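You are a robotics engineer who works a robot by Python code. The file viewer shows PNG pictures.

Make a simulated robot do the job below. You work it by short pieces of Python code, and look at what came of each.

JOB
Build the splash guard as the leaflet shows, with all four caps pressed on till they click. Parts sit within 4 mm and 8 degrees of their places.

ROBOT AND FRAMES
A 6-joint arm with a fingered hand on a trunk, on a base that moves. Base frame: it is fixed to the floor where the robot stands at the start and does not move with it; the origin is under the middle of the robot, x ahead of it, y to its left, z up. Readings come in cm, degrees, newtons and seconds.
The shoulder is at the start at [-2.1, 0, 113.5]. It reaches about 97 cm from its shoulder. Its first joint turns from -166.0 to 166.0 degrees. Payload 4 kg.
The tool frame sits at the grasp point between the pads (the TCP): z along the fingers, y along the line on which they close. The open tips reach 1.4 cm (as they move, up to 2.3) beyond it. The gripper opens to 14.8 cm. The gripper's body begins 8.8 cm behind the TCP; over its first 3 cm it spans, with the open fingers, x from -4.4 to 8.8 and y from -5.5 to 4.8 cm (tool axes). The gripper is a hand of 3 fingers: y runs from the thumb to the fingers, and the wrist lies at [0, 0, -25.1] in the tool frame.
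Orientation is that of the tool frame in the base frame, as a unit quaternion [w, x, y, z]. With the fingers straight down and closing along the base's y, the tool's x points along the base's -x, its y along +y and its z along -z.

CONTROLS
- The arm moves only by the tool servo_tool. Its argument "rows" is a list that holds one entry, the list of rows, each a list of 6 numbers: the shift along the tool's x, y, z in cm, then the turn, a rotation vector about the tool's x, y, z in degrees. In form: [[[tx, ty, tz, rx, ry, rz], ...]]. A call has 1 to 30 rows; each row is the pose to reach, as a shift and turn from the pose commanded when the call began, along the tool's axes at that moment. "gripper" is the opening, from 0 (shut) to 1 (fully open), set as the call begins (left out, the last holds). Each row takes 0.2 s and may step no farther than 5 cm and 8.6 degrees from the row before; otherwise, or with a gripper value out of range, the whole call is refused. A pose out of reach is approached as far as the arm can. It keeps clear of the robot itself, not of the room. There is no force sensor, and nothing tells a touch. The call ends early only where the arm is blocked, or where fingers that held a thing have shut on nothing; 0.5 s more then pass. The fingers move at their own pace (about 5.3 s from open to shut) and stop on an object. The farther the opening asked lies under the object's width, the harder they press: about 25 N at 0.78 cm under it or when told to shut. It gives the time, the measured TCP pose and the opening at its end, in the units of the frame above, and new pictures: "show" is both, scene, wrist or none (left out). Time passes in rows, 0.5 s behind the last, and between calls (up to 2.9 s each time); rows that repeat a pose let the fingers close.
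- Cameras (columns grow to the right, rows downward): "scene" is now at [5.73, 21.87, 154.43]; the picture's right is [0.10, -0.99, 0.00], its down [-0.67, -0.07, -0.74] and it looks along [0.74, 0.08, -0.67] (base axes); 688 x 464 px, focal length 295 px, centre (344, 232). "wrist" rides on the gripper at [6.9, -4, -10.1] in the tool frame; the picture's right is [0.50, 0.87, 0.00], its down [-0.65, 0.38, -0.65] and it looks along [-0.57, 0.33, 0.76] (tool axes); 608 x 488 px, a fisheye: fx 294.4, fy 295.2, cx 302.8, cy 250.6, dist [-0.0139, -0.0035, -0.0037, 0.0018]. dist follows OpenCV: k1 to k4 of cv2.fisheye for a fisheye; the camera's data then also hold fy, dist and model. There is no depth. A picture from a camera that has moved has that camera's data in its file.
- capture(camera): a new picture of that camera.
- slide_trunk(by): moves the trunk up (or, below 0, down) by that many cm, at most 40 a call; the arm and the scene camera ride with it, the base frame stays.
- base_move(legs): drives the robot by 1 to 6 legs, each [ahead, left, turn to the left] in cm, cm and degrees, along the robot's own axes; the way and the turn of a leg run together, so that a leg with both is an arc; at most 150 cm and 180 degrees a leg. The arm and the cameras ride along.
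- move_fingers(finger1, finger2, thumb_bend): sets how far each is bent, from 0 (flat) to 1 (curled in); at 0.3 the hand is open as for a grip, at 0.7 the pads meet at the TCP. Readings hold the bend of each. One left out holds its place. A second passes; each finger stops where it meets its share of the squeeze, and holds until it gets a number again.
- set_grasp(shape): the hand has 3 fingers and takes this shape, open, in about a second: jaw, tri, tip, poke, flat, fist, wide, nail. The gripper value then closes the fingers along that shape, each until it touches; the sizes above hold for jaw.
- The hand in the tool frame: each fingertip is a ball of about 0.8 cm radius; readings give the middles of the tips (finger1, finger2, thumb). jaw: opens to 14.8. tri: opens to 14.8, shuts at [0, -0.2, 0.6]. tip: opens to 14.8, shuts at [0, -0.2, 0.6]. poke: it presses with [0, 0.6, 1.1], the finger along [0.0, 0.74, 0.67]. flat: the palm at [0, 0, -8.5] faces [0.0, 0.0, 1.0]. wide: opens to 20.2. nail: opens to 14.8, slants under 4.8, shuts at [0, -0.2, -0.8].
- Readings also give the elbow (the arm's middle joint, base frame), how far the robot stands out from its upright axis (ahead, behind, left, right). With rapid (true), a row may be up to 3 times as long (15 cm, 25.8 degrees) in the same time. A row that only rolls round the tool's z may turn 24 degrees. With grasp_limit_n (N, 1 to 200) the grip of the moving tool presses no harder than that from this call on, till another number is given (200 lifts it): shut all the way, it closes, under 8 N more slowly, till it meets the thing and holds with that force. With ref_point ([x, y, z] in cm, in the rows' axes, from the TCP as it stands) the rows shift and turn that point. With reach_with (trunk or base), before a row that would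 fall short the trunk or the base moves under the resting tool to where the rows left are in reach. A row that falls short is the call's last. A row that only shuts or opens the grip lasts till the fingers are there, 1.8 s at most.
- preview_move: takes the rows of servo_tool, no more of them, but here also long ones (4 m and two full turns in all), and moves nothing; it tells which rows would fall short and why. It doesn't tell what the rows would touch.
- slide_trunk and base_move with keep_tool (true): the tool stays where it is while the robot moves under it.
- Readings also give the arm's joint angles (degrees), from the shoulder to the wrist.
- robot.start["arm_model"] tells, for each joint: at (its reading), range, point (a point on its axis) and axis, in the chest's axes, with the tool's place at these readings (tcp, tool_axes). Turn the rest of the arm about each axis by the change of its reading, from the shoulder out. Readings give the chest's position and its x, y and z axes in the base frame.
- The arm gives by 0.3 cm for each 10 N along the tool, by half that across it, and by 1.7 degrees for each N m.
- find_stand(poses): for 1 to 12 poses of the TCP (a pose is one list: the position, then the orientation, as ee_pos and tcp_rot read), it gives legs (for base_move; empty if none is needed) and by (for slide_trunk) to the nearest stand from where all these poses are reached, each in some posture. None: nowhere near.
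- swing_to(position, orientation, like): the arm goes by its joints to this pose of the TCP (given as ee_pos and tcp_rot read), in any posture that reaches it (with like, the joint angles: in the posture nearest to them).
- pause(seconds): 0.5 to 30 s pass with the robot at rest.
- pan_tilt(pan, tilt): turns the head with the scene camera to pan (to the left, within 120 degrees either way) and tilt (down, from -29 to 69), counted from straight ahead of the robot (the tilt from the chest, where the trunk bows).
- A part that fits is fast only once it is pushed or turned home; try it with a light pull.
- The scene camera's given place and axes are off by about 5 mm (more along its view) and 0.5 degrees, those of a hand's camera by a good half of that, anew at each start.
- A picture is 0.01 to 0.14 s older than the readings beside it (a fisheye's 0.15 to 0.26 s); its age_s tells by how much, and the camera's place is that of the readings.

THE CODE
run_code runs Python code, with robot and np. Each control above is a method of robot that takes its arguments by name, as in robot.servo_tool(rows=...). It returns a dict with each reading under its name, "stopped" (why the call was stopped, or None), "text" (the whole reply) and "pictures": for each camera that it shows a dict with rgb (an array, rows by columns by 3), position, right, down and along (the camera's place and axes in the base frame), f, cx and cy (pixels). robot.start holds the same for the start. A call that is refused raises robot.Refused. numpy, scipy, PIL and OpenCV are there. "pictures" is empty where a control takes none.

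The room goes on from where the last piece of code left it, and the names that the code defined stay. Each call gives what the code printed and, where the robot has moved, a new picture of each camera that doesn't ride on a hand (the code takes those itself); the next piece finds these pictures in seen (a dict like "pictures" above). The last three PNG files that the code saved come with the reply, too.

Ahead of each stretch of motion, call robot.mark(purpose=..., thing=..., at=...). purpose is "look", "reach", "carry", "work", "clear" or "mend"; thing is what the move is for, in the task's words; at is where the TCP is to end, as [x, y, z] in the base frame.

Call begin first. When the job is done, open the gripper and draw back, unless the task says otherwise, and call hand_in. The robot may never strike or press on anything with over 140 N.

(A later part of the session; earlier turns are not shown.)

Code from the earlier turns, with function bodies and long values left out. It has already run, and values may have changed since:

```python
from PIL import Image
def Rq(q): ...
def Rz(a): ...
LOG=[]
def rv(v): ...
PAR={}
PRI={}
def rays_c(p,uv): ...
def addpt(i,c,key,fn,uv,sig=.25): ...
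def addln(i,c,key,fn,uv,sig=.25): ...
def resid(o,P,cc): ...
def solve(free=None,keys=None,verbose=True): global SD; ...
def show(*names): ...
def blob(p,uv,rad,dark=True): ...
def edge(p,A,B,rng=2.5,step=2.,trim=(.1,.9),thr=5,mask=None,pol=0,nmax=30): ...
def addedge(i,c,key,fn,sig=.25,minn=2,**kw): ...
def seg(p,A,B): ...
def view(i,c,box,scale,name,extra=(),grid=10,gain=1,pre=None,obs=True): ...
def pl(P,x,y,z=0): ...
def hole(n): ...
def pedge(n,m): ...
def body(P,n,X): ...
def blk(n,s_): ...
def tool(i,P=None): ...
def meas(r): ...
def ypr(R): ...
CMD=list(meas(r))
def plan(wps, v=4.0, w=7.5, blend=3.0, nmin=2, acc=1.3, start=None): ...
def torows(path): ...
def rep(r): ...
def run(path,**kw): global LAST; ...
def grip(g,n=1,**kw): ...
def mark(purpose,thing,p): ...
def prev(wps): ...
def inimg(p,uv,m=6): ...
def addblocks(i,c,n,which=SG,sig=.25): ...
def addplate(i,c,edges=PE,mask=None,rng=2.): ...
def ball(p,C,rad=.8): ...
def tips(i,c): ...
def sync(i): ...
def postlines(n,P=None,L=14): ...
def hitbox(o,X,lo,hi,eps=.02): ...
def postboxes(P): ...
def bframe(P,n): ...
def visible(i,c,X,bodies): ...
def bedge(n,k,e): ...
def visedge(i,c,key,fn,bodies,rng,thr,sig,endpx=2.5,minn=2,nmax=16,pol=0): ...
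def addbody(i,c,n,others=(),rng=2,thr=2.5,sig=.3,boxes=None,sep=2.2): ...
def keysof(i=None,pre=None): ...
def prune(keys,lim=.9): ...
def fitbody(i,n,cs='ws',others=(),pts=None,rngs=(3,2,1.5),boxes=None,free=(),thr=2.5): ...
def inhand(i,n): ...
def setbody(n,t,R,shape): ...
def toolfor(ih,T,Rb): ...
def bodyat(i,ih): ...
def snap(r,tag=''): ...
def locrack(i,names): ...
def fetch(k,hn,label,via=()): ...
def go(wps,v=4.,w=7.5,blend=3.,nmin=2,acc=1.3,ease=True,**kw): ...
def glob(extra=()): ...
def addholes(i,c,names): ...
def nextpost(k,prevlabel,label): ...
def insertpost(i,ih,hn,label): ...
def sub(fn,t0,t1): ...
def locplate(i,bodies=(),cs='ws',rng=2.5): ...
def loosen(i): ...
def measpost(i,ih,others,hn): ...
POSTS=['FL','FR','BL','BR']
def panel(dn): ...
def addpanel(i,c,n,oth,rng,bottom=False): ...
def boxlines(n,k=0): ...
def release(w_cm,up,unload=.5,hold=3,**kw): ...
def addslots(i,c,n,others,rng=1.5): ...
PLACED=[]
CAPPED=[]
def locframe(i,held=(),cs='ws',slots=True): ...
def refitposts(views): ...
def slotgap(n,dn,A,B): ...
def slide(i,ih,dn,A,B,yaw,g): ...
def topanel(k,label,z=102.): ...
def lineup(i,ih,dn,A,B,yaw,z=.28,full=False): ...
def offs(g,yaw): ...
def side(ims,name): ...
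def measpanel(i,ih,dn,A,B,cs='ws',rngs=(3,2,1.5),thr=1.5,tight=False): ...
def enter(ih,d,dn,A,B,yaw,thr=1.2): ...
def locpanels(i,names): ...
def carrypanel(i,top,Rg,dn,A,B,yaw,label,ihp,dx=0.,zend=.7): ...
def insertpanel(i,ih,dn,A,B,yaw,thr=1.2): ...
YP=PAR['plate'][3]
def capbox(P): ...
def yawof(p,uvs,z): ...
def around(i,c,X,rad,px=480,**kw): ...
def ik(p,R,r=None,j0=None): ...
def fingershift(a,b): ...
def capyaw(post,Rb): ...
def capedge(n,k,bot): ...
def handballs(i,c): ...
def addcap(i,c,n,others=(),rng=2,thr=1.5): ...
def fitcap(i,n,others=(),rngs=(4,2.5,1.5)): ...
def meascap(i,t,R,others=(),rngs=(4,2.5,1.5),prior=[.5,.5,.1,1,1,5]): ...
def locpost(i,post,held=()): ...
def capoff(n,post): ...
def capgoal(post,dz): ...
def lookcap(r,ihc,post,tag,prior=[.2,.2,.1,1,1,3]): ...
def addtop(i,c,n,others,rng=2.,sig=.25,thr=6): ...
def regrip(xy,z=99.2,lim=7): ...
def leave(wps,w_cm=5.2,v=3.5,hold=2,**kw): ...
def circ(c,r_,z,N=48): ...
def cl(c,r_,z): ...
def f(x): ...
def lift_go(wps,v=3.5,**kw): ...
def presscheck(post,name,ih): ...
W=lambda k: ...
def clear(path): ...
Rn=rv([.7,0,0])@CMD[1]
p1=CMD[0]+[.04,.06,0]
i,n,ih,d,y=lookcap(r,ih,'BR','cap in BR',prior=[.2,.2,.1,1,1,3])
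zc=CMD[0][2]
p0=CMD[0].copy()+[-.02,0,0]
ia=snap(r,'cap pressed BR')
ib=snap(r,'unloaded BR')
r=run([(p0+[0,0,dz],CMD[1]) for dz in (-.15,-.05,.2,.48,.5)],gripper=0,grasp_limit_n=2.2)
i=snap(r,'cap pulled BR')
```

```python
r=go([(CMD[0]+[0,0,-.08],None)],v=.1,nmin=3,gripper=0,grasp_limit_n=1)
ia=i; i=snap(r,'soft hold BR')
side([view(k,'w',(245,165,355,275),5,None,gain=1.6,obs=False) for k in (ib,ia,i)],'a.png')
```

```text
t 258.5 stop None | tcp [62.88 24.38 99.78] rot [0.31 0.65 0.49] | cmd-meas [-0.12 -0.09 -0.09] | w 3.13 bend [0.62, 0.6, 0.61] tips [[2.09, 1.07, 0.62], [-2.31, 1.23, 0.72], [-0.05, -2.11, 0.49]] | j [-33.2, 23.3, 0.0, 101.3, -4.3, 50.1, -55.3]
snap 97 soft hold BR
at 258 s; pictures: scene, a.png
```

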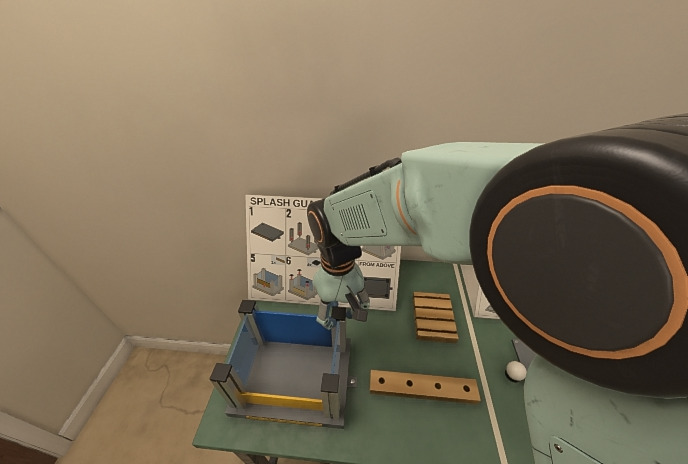

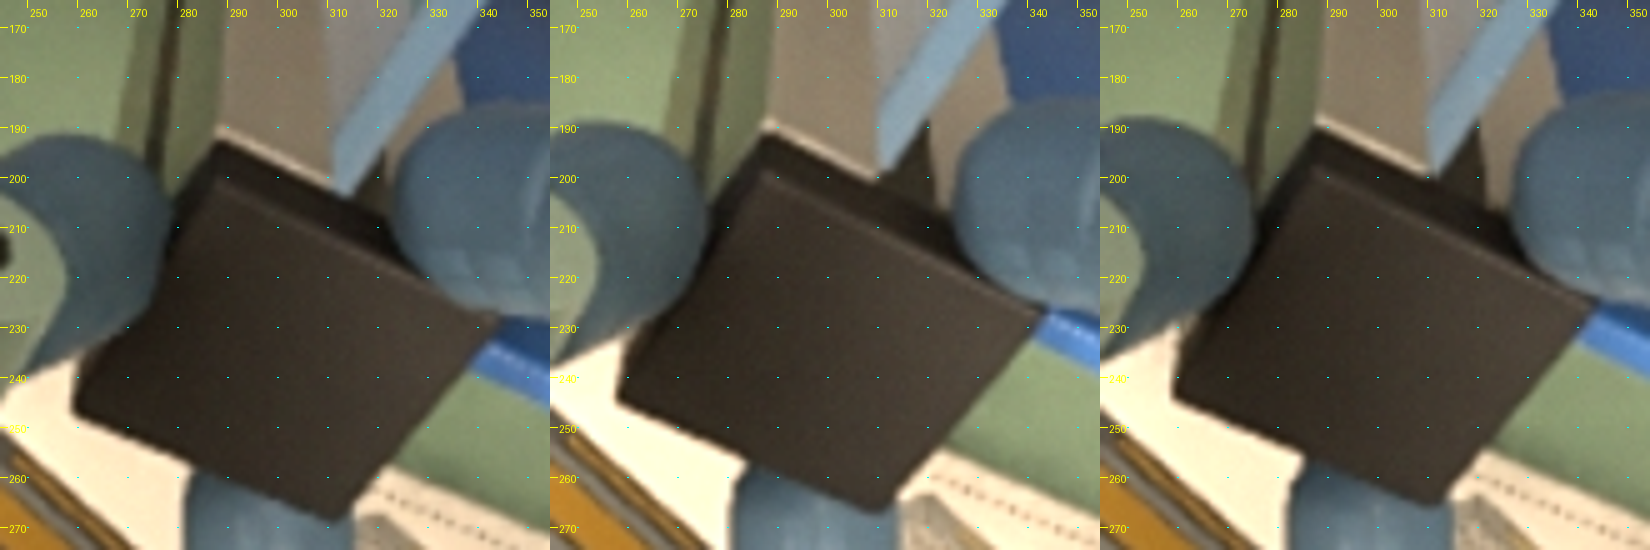

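```python
p0=CMD[0].copy()
r=go([([p0[0],p0[1],zc-.3],None)],v=.3,nmin=3,ease=False,gripper=0,grasp_limit_n=5)
mark('clear','splash guard',[49,6,112])
r=leave([([p0[0],p0[1],105.],CMD[1]),([49,6,112],CMD[1])],w_cm=14.8,v=2.2)
i=snap(r,'done')
CAPPED.append('BR'); setbody('capBR',capgoal('BR',0.15),Rz(0.5),capbox)
view(i,'s',(200,285,370,435),6,'a.png',gain=1.2)
Image.fromarray(LOG[i]['w']['rgb']).resize((1216,976)).save('b.png')
view(i,'s',(240,190,410,315),7,'c.png',gain=1.2)
```

```text
t 259.5 stop None | tcp [62.83 24.35 99.14] rot [0.31 0.65 0.37] | cmd-meas [-0.07 -0.06 -0.17] | w 2.97 bend [0.62, 0.61, 0.62] tips [[1.93, 1.03, 0.64], [-2.17, 1.08, 0.55], [0.02, -2.0, 0.51]] | j [-33.2, 23.8, 0.0, 101.4, -4.3, 49.3, -55.3]
t 265.0 stop None | tcp [ 49.1    5.86 111.91] rot [0.3  0.54 0.49] | cmd-meas [-0.1   0.14  0.09] | w 14.81 bend [0.3, 0.3, 0.3] tips [[7.05, 4.08, 0.68], [-7.04, 4.13, 0.6], [0.04, -8.18, 0.62]] | j [-17.7, -14.9, 0.0, 128.4, -1.9, 60.4, -72.6]
snap 98 done
at 265 s; pictures: scene, a.png, b.png, c.png
```

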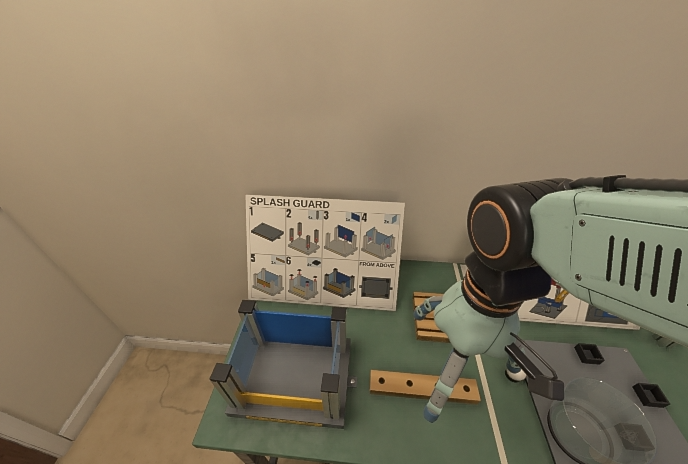

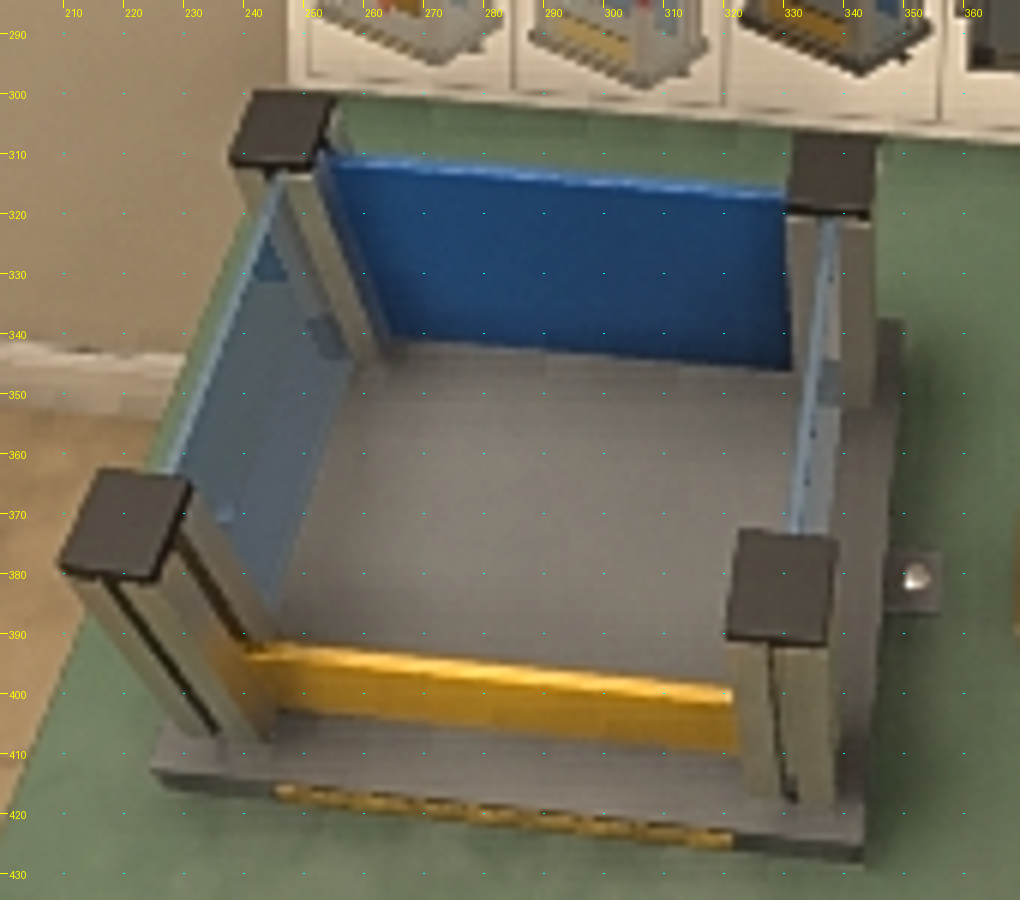

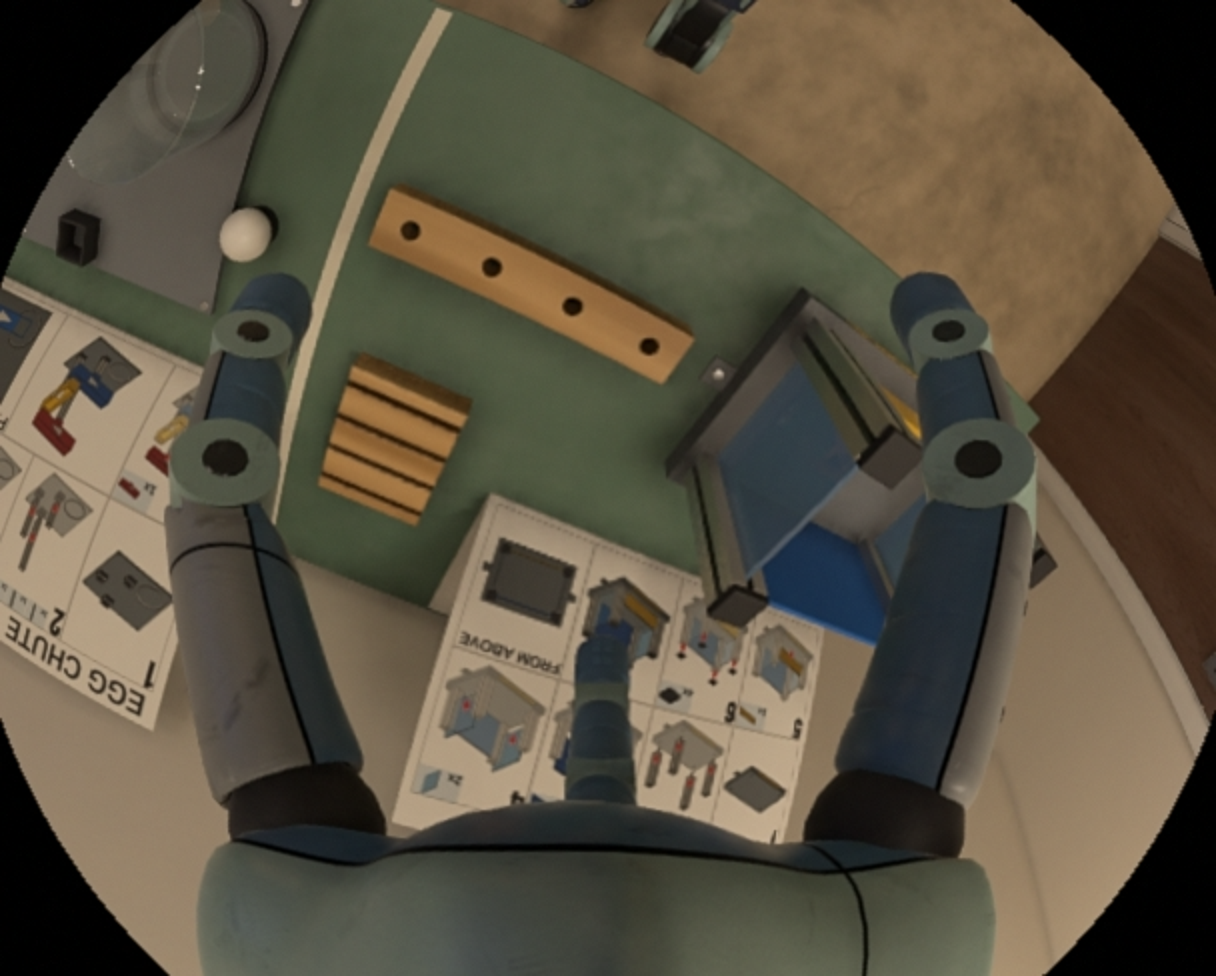

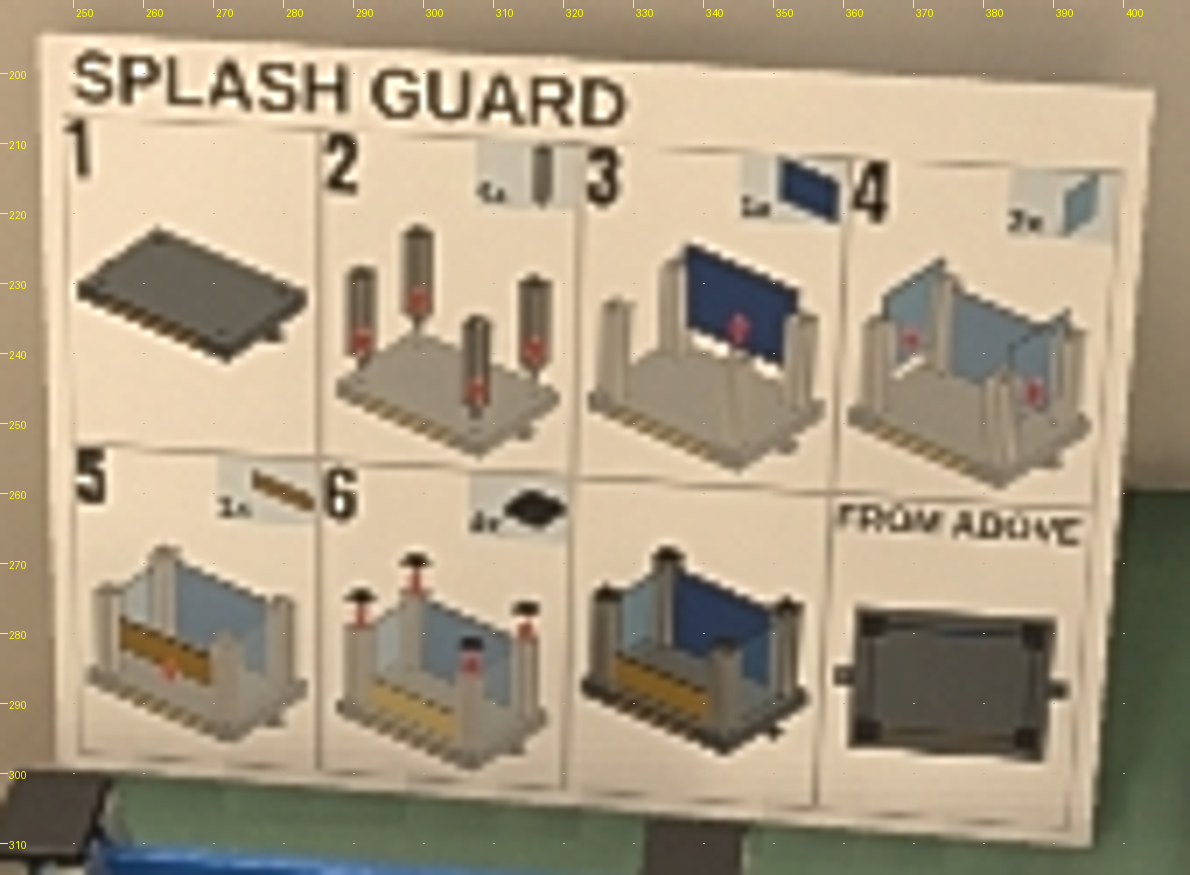

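```python
loosen(i)
oth=POSTS+PLACED+['cap'+m for m in CAPPED]
print([k for k in PAR if k.endswith(str(i))])
fr=[k for k in ('vw%d'%i,'vs%d'%i) if k in PAR]
for g in (4,2,1.5): locplate(i,oth,cs='ws',rng=g); solve(fr,keysof(i),verbose=False)
show(*fr)
pc=PAR['plate']
ex=[]
for m,(sa,sb) in dict(FL=(-1,1),FR=(-1,-1),BL=(1,1),BR=(1,-1)).items():
    nom=np.array([pc[0],pc[1],pc[2]+14.75])+Rz(YP)@np.array([7*sa,10*sb,0]); n='fin'+m
    setbody(n,nom,Rz(YP),capbox); ex+=boxlines(n); PRI[n]=(PRI[n][0],np.array([.15,.15,1.,.3,.3,10]))
    for g in (2.5,1.5):
        addcap(i,'s',n,(),g)
        if m in ('FR','BR'): addcap(i,'w',n,(),g)
        solve([n],keysof(i,n+'_e'),verbose=False)
    print(m,'offset cm',np.round(PAR[n][:3]-nom,2),'yaw',round(PAR[n][5]-YP,1),'edges',len(keysof(i,n+'_e')))
for m in PLACED: ex+=boxlines(m)
view(i,'s',(200,285,370,435),7,'a.png',gain=1.2,extra=ex,obs=False)
view(i,'w',(320,130,540,340),5,'b.png',gain=1.5,extra=ex,obs=False)
side([view(85,'s',(400,240,688,464),2.8,None,obs=False,grid=20),view(89,'s',(400,240,688,464),2.8,None,obs=False,grid=20)],'c.png')
```

```text
['vs98', 'vw98']
vw98 [ 0.03  0.02  0.01  0.03 -0.05 -0.01] +- [0.06 0.07 0.08 0.08 0.09 0.1 ]
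vs98 [-0.  0.  0.  0. -0.  0.] +- [0.05 0.05 0.05 0.05 0.08 0.07]
FL offset cm [0.04 0.   0.19] yaw -1.4 edges 6
FR offset cm [0.09 0.12 0.02] yaw 0.0 edges 11
BL offset cm [-0.03 -0.    0.22] yaw 1.7 edges 3
BR offset cm [ 0.11  0.17 -0.07] yaw -0.1 edges 9
at 265 s; pictures: a.png, b.png, c.png
```

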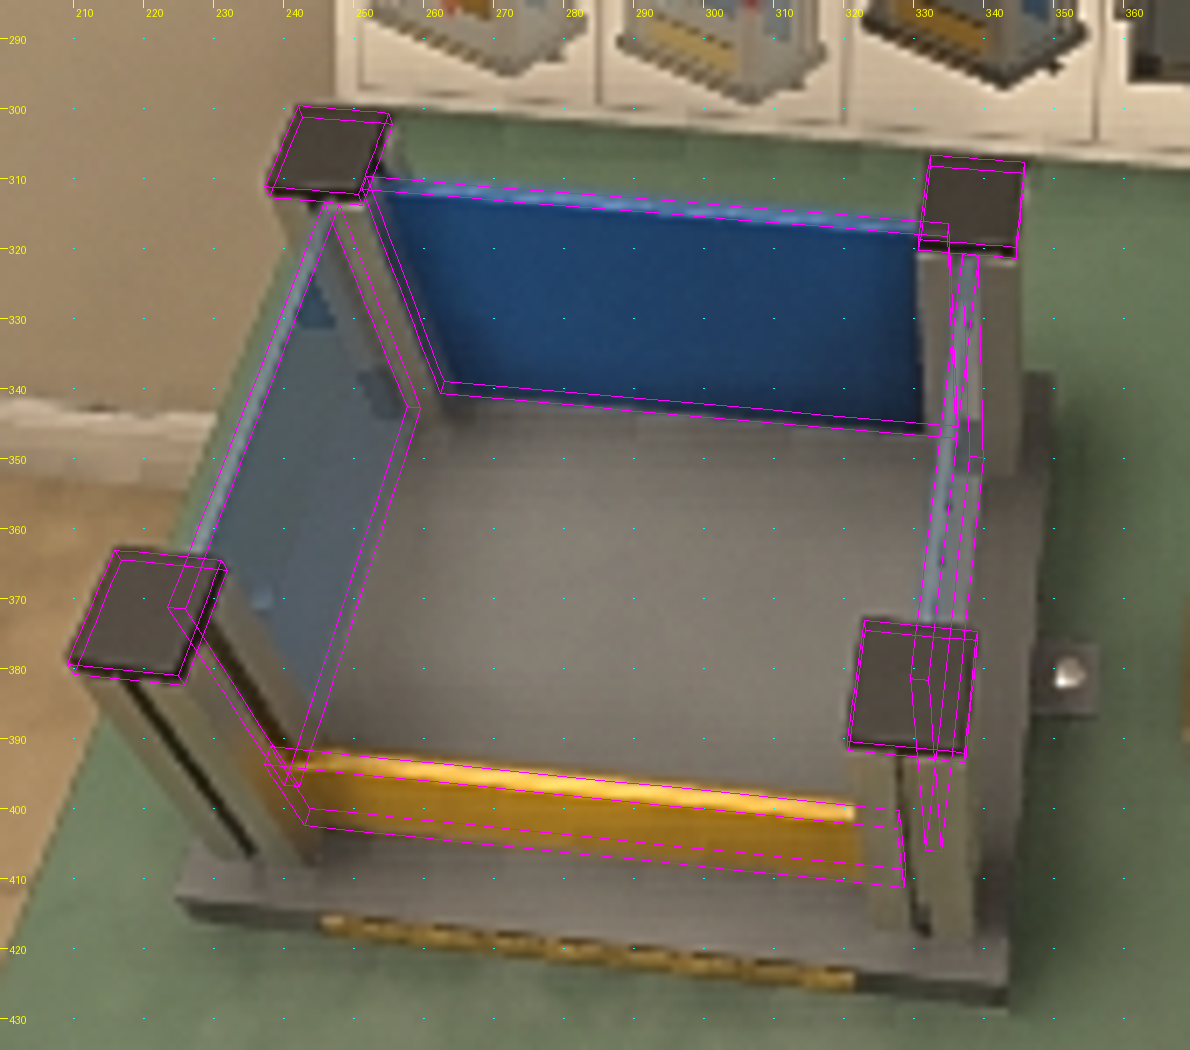

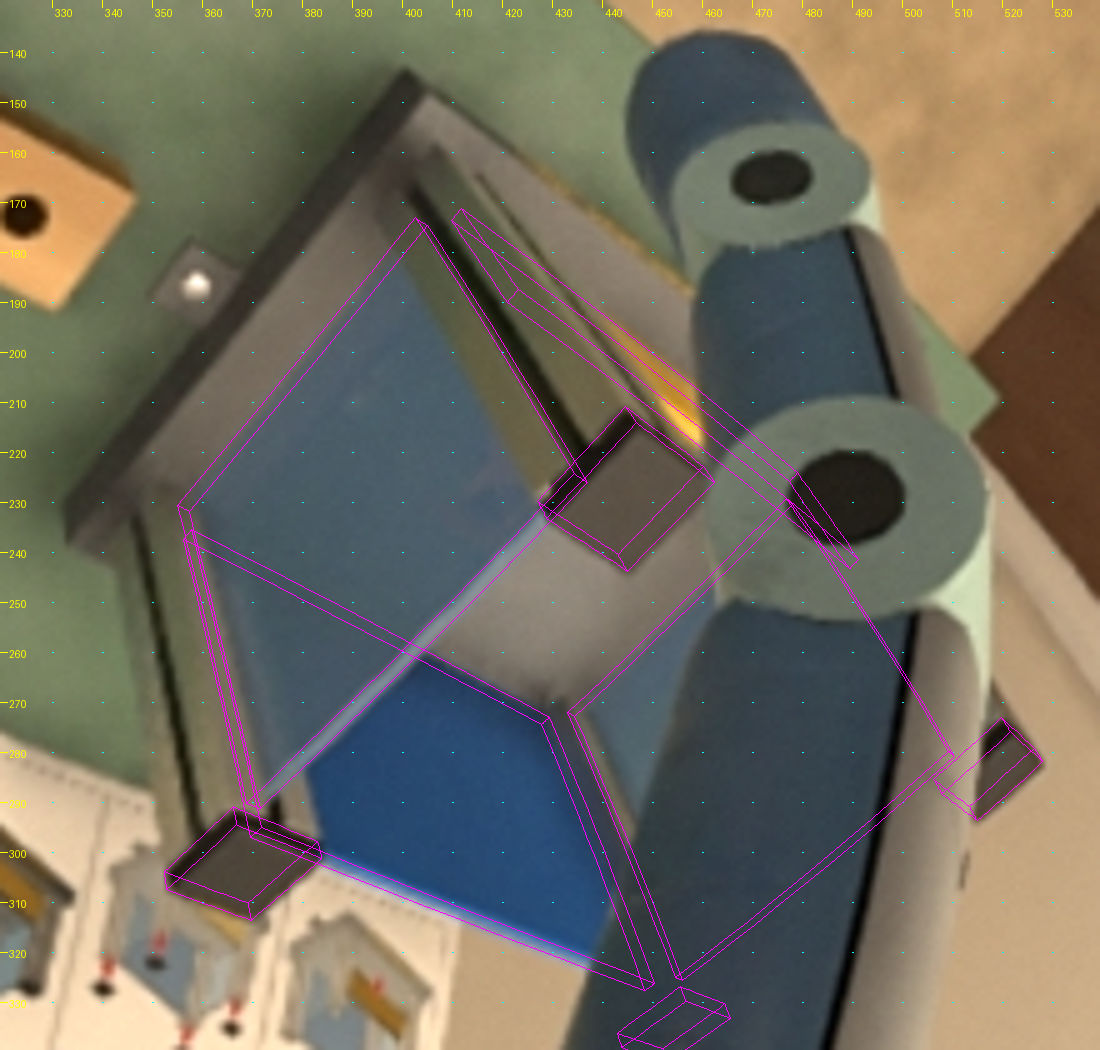

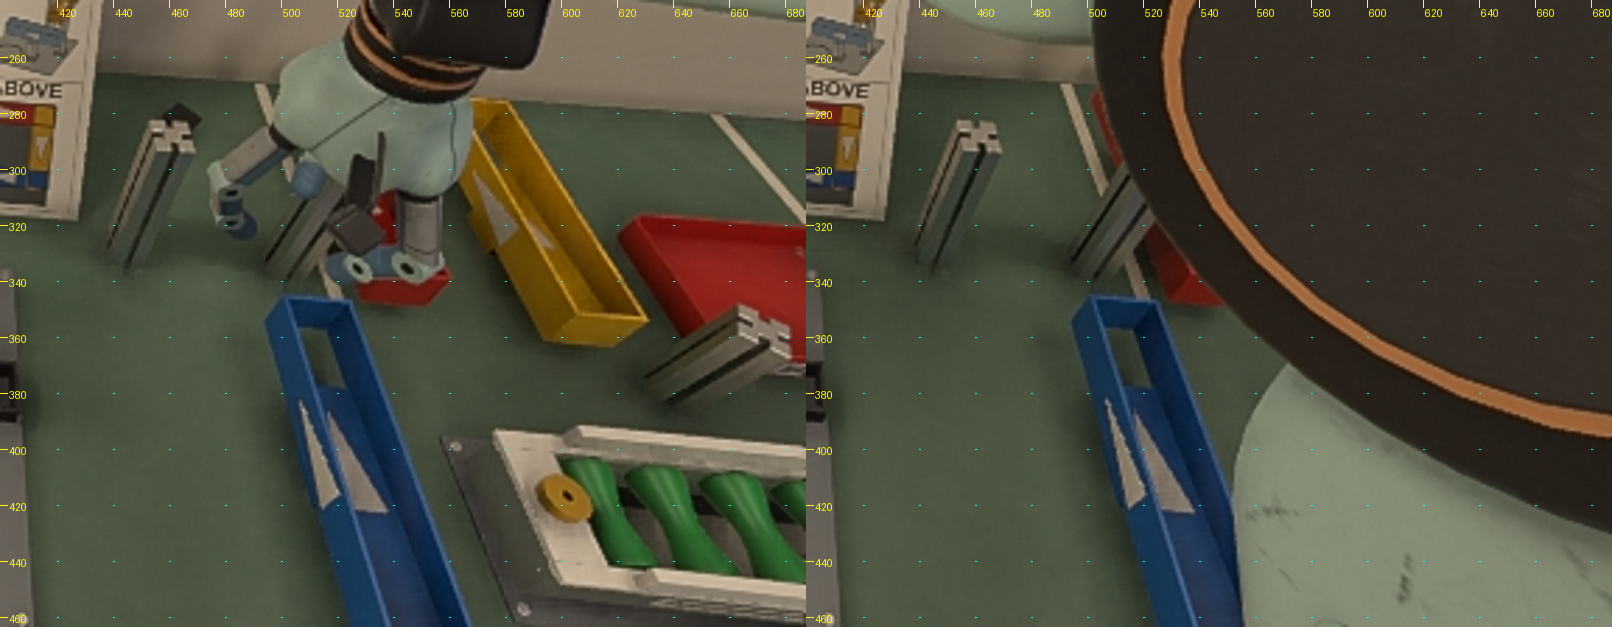

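Request:
hand_in()

```text
Handed in.
```

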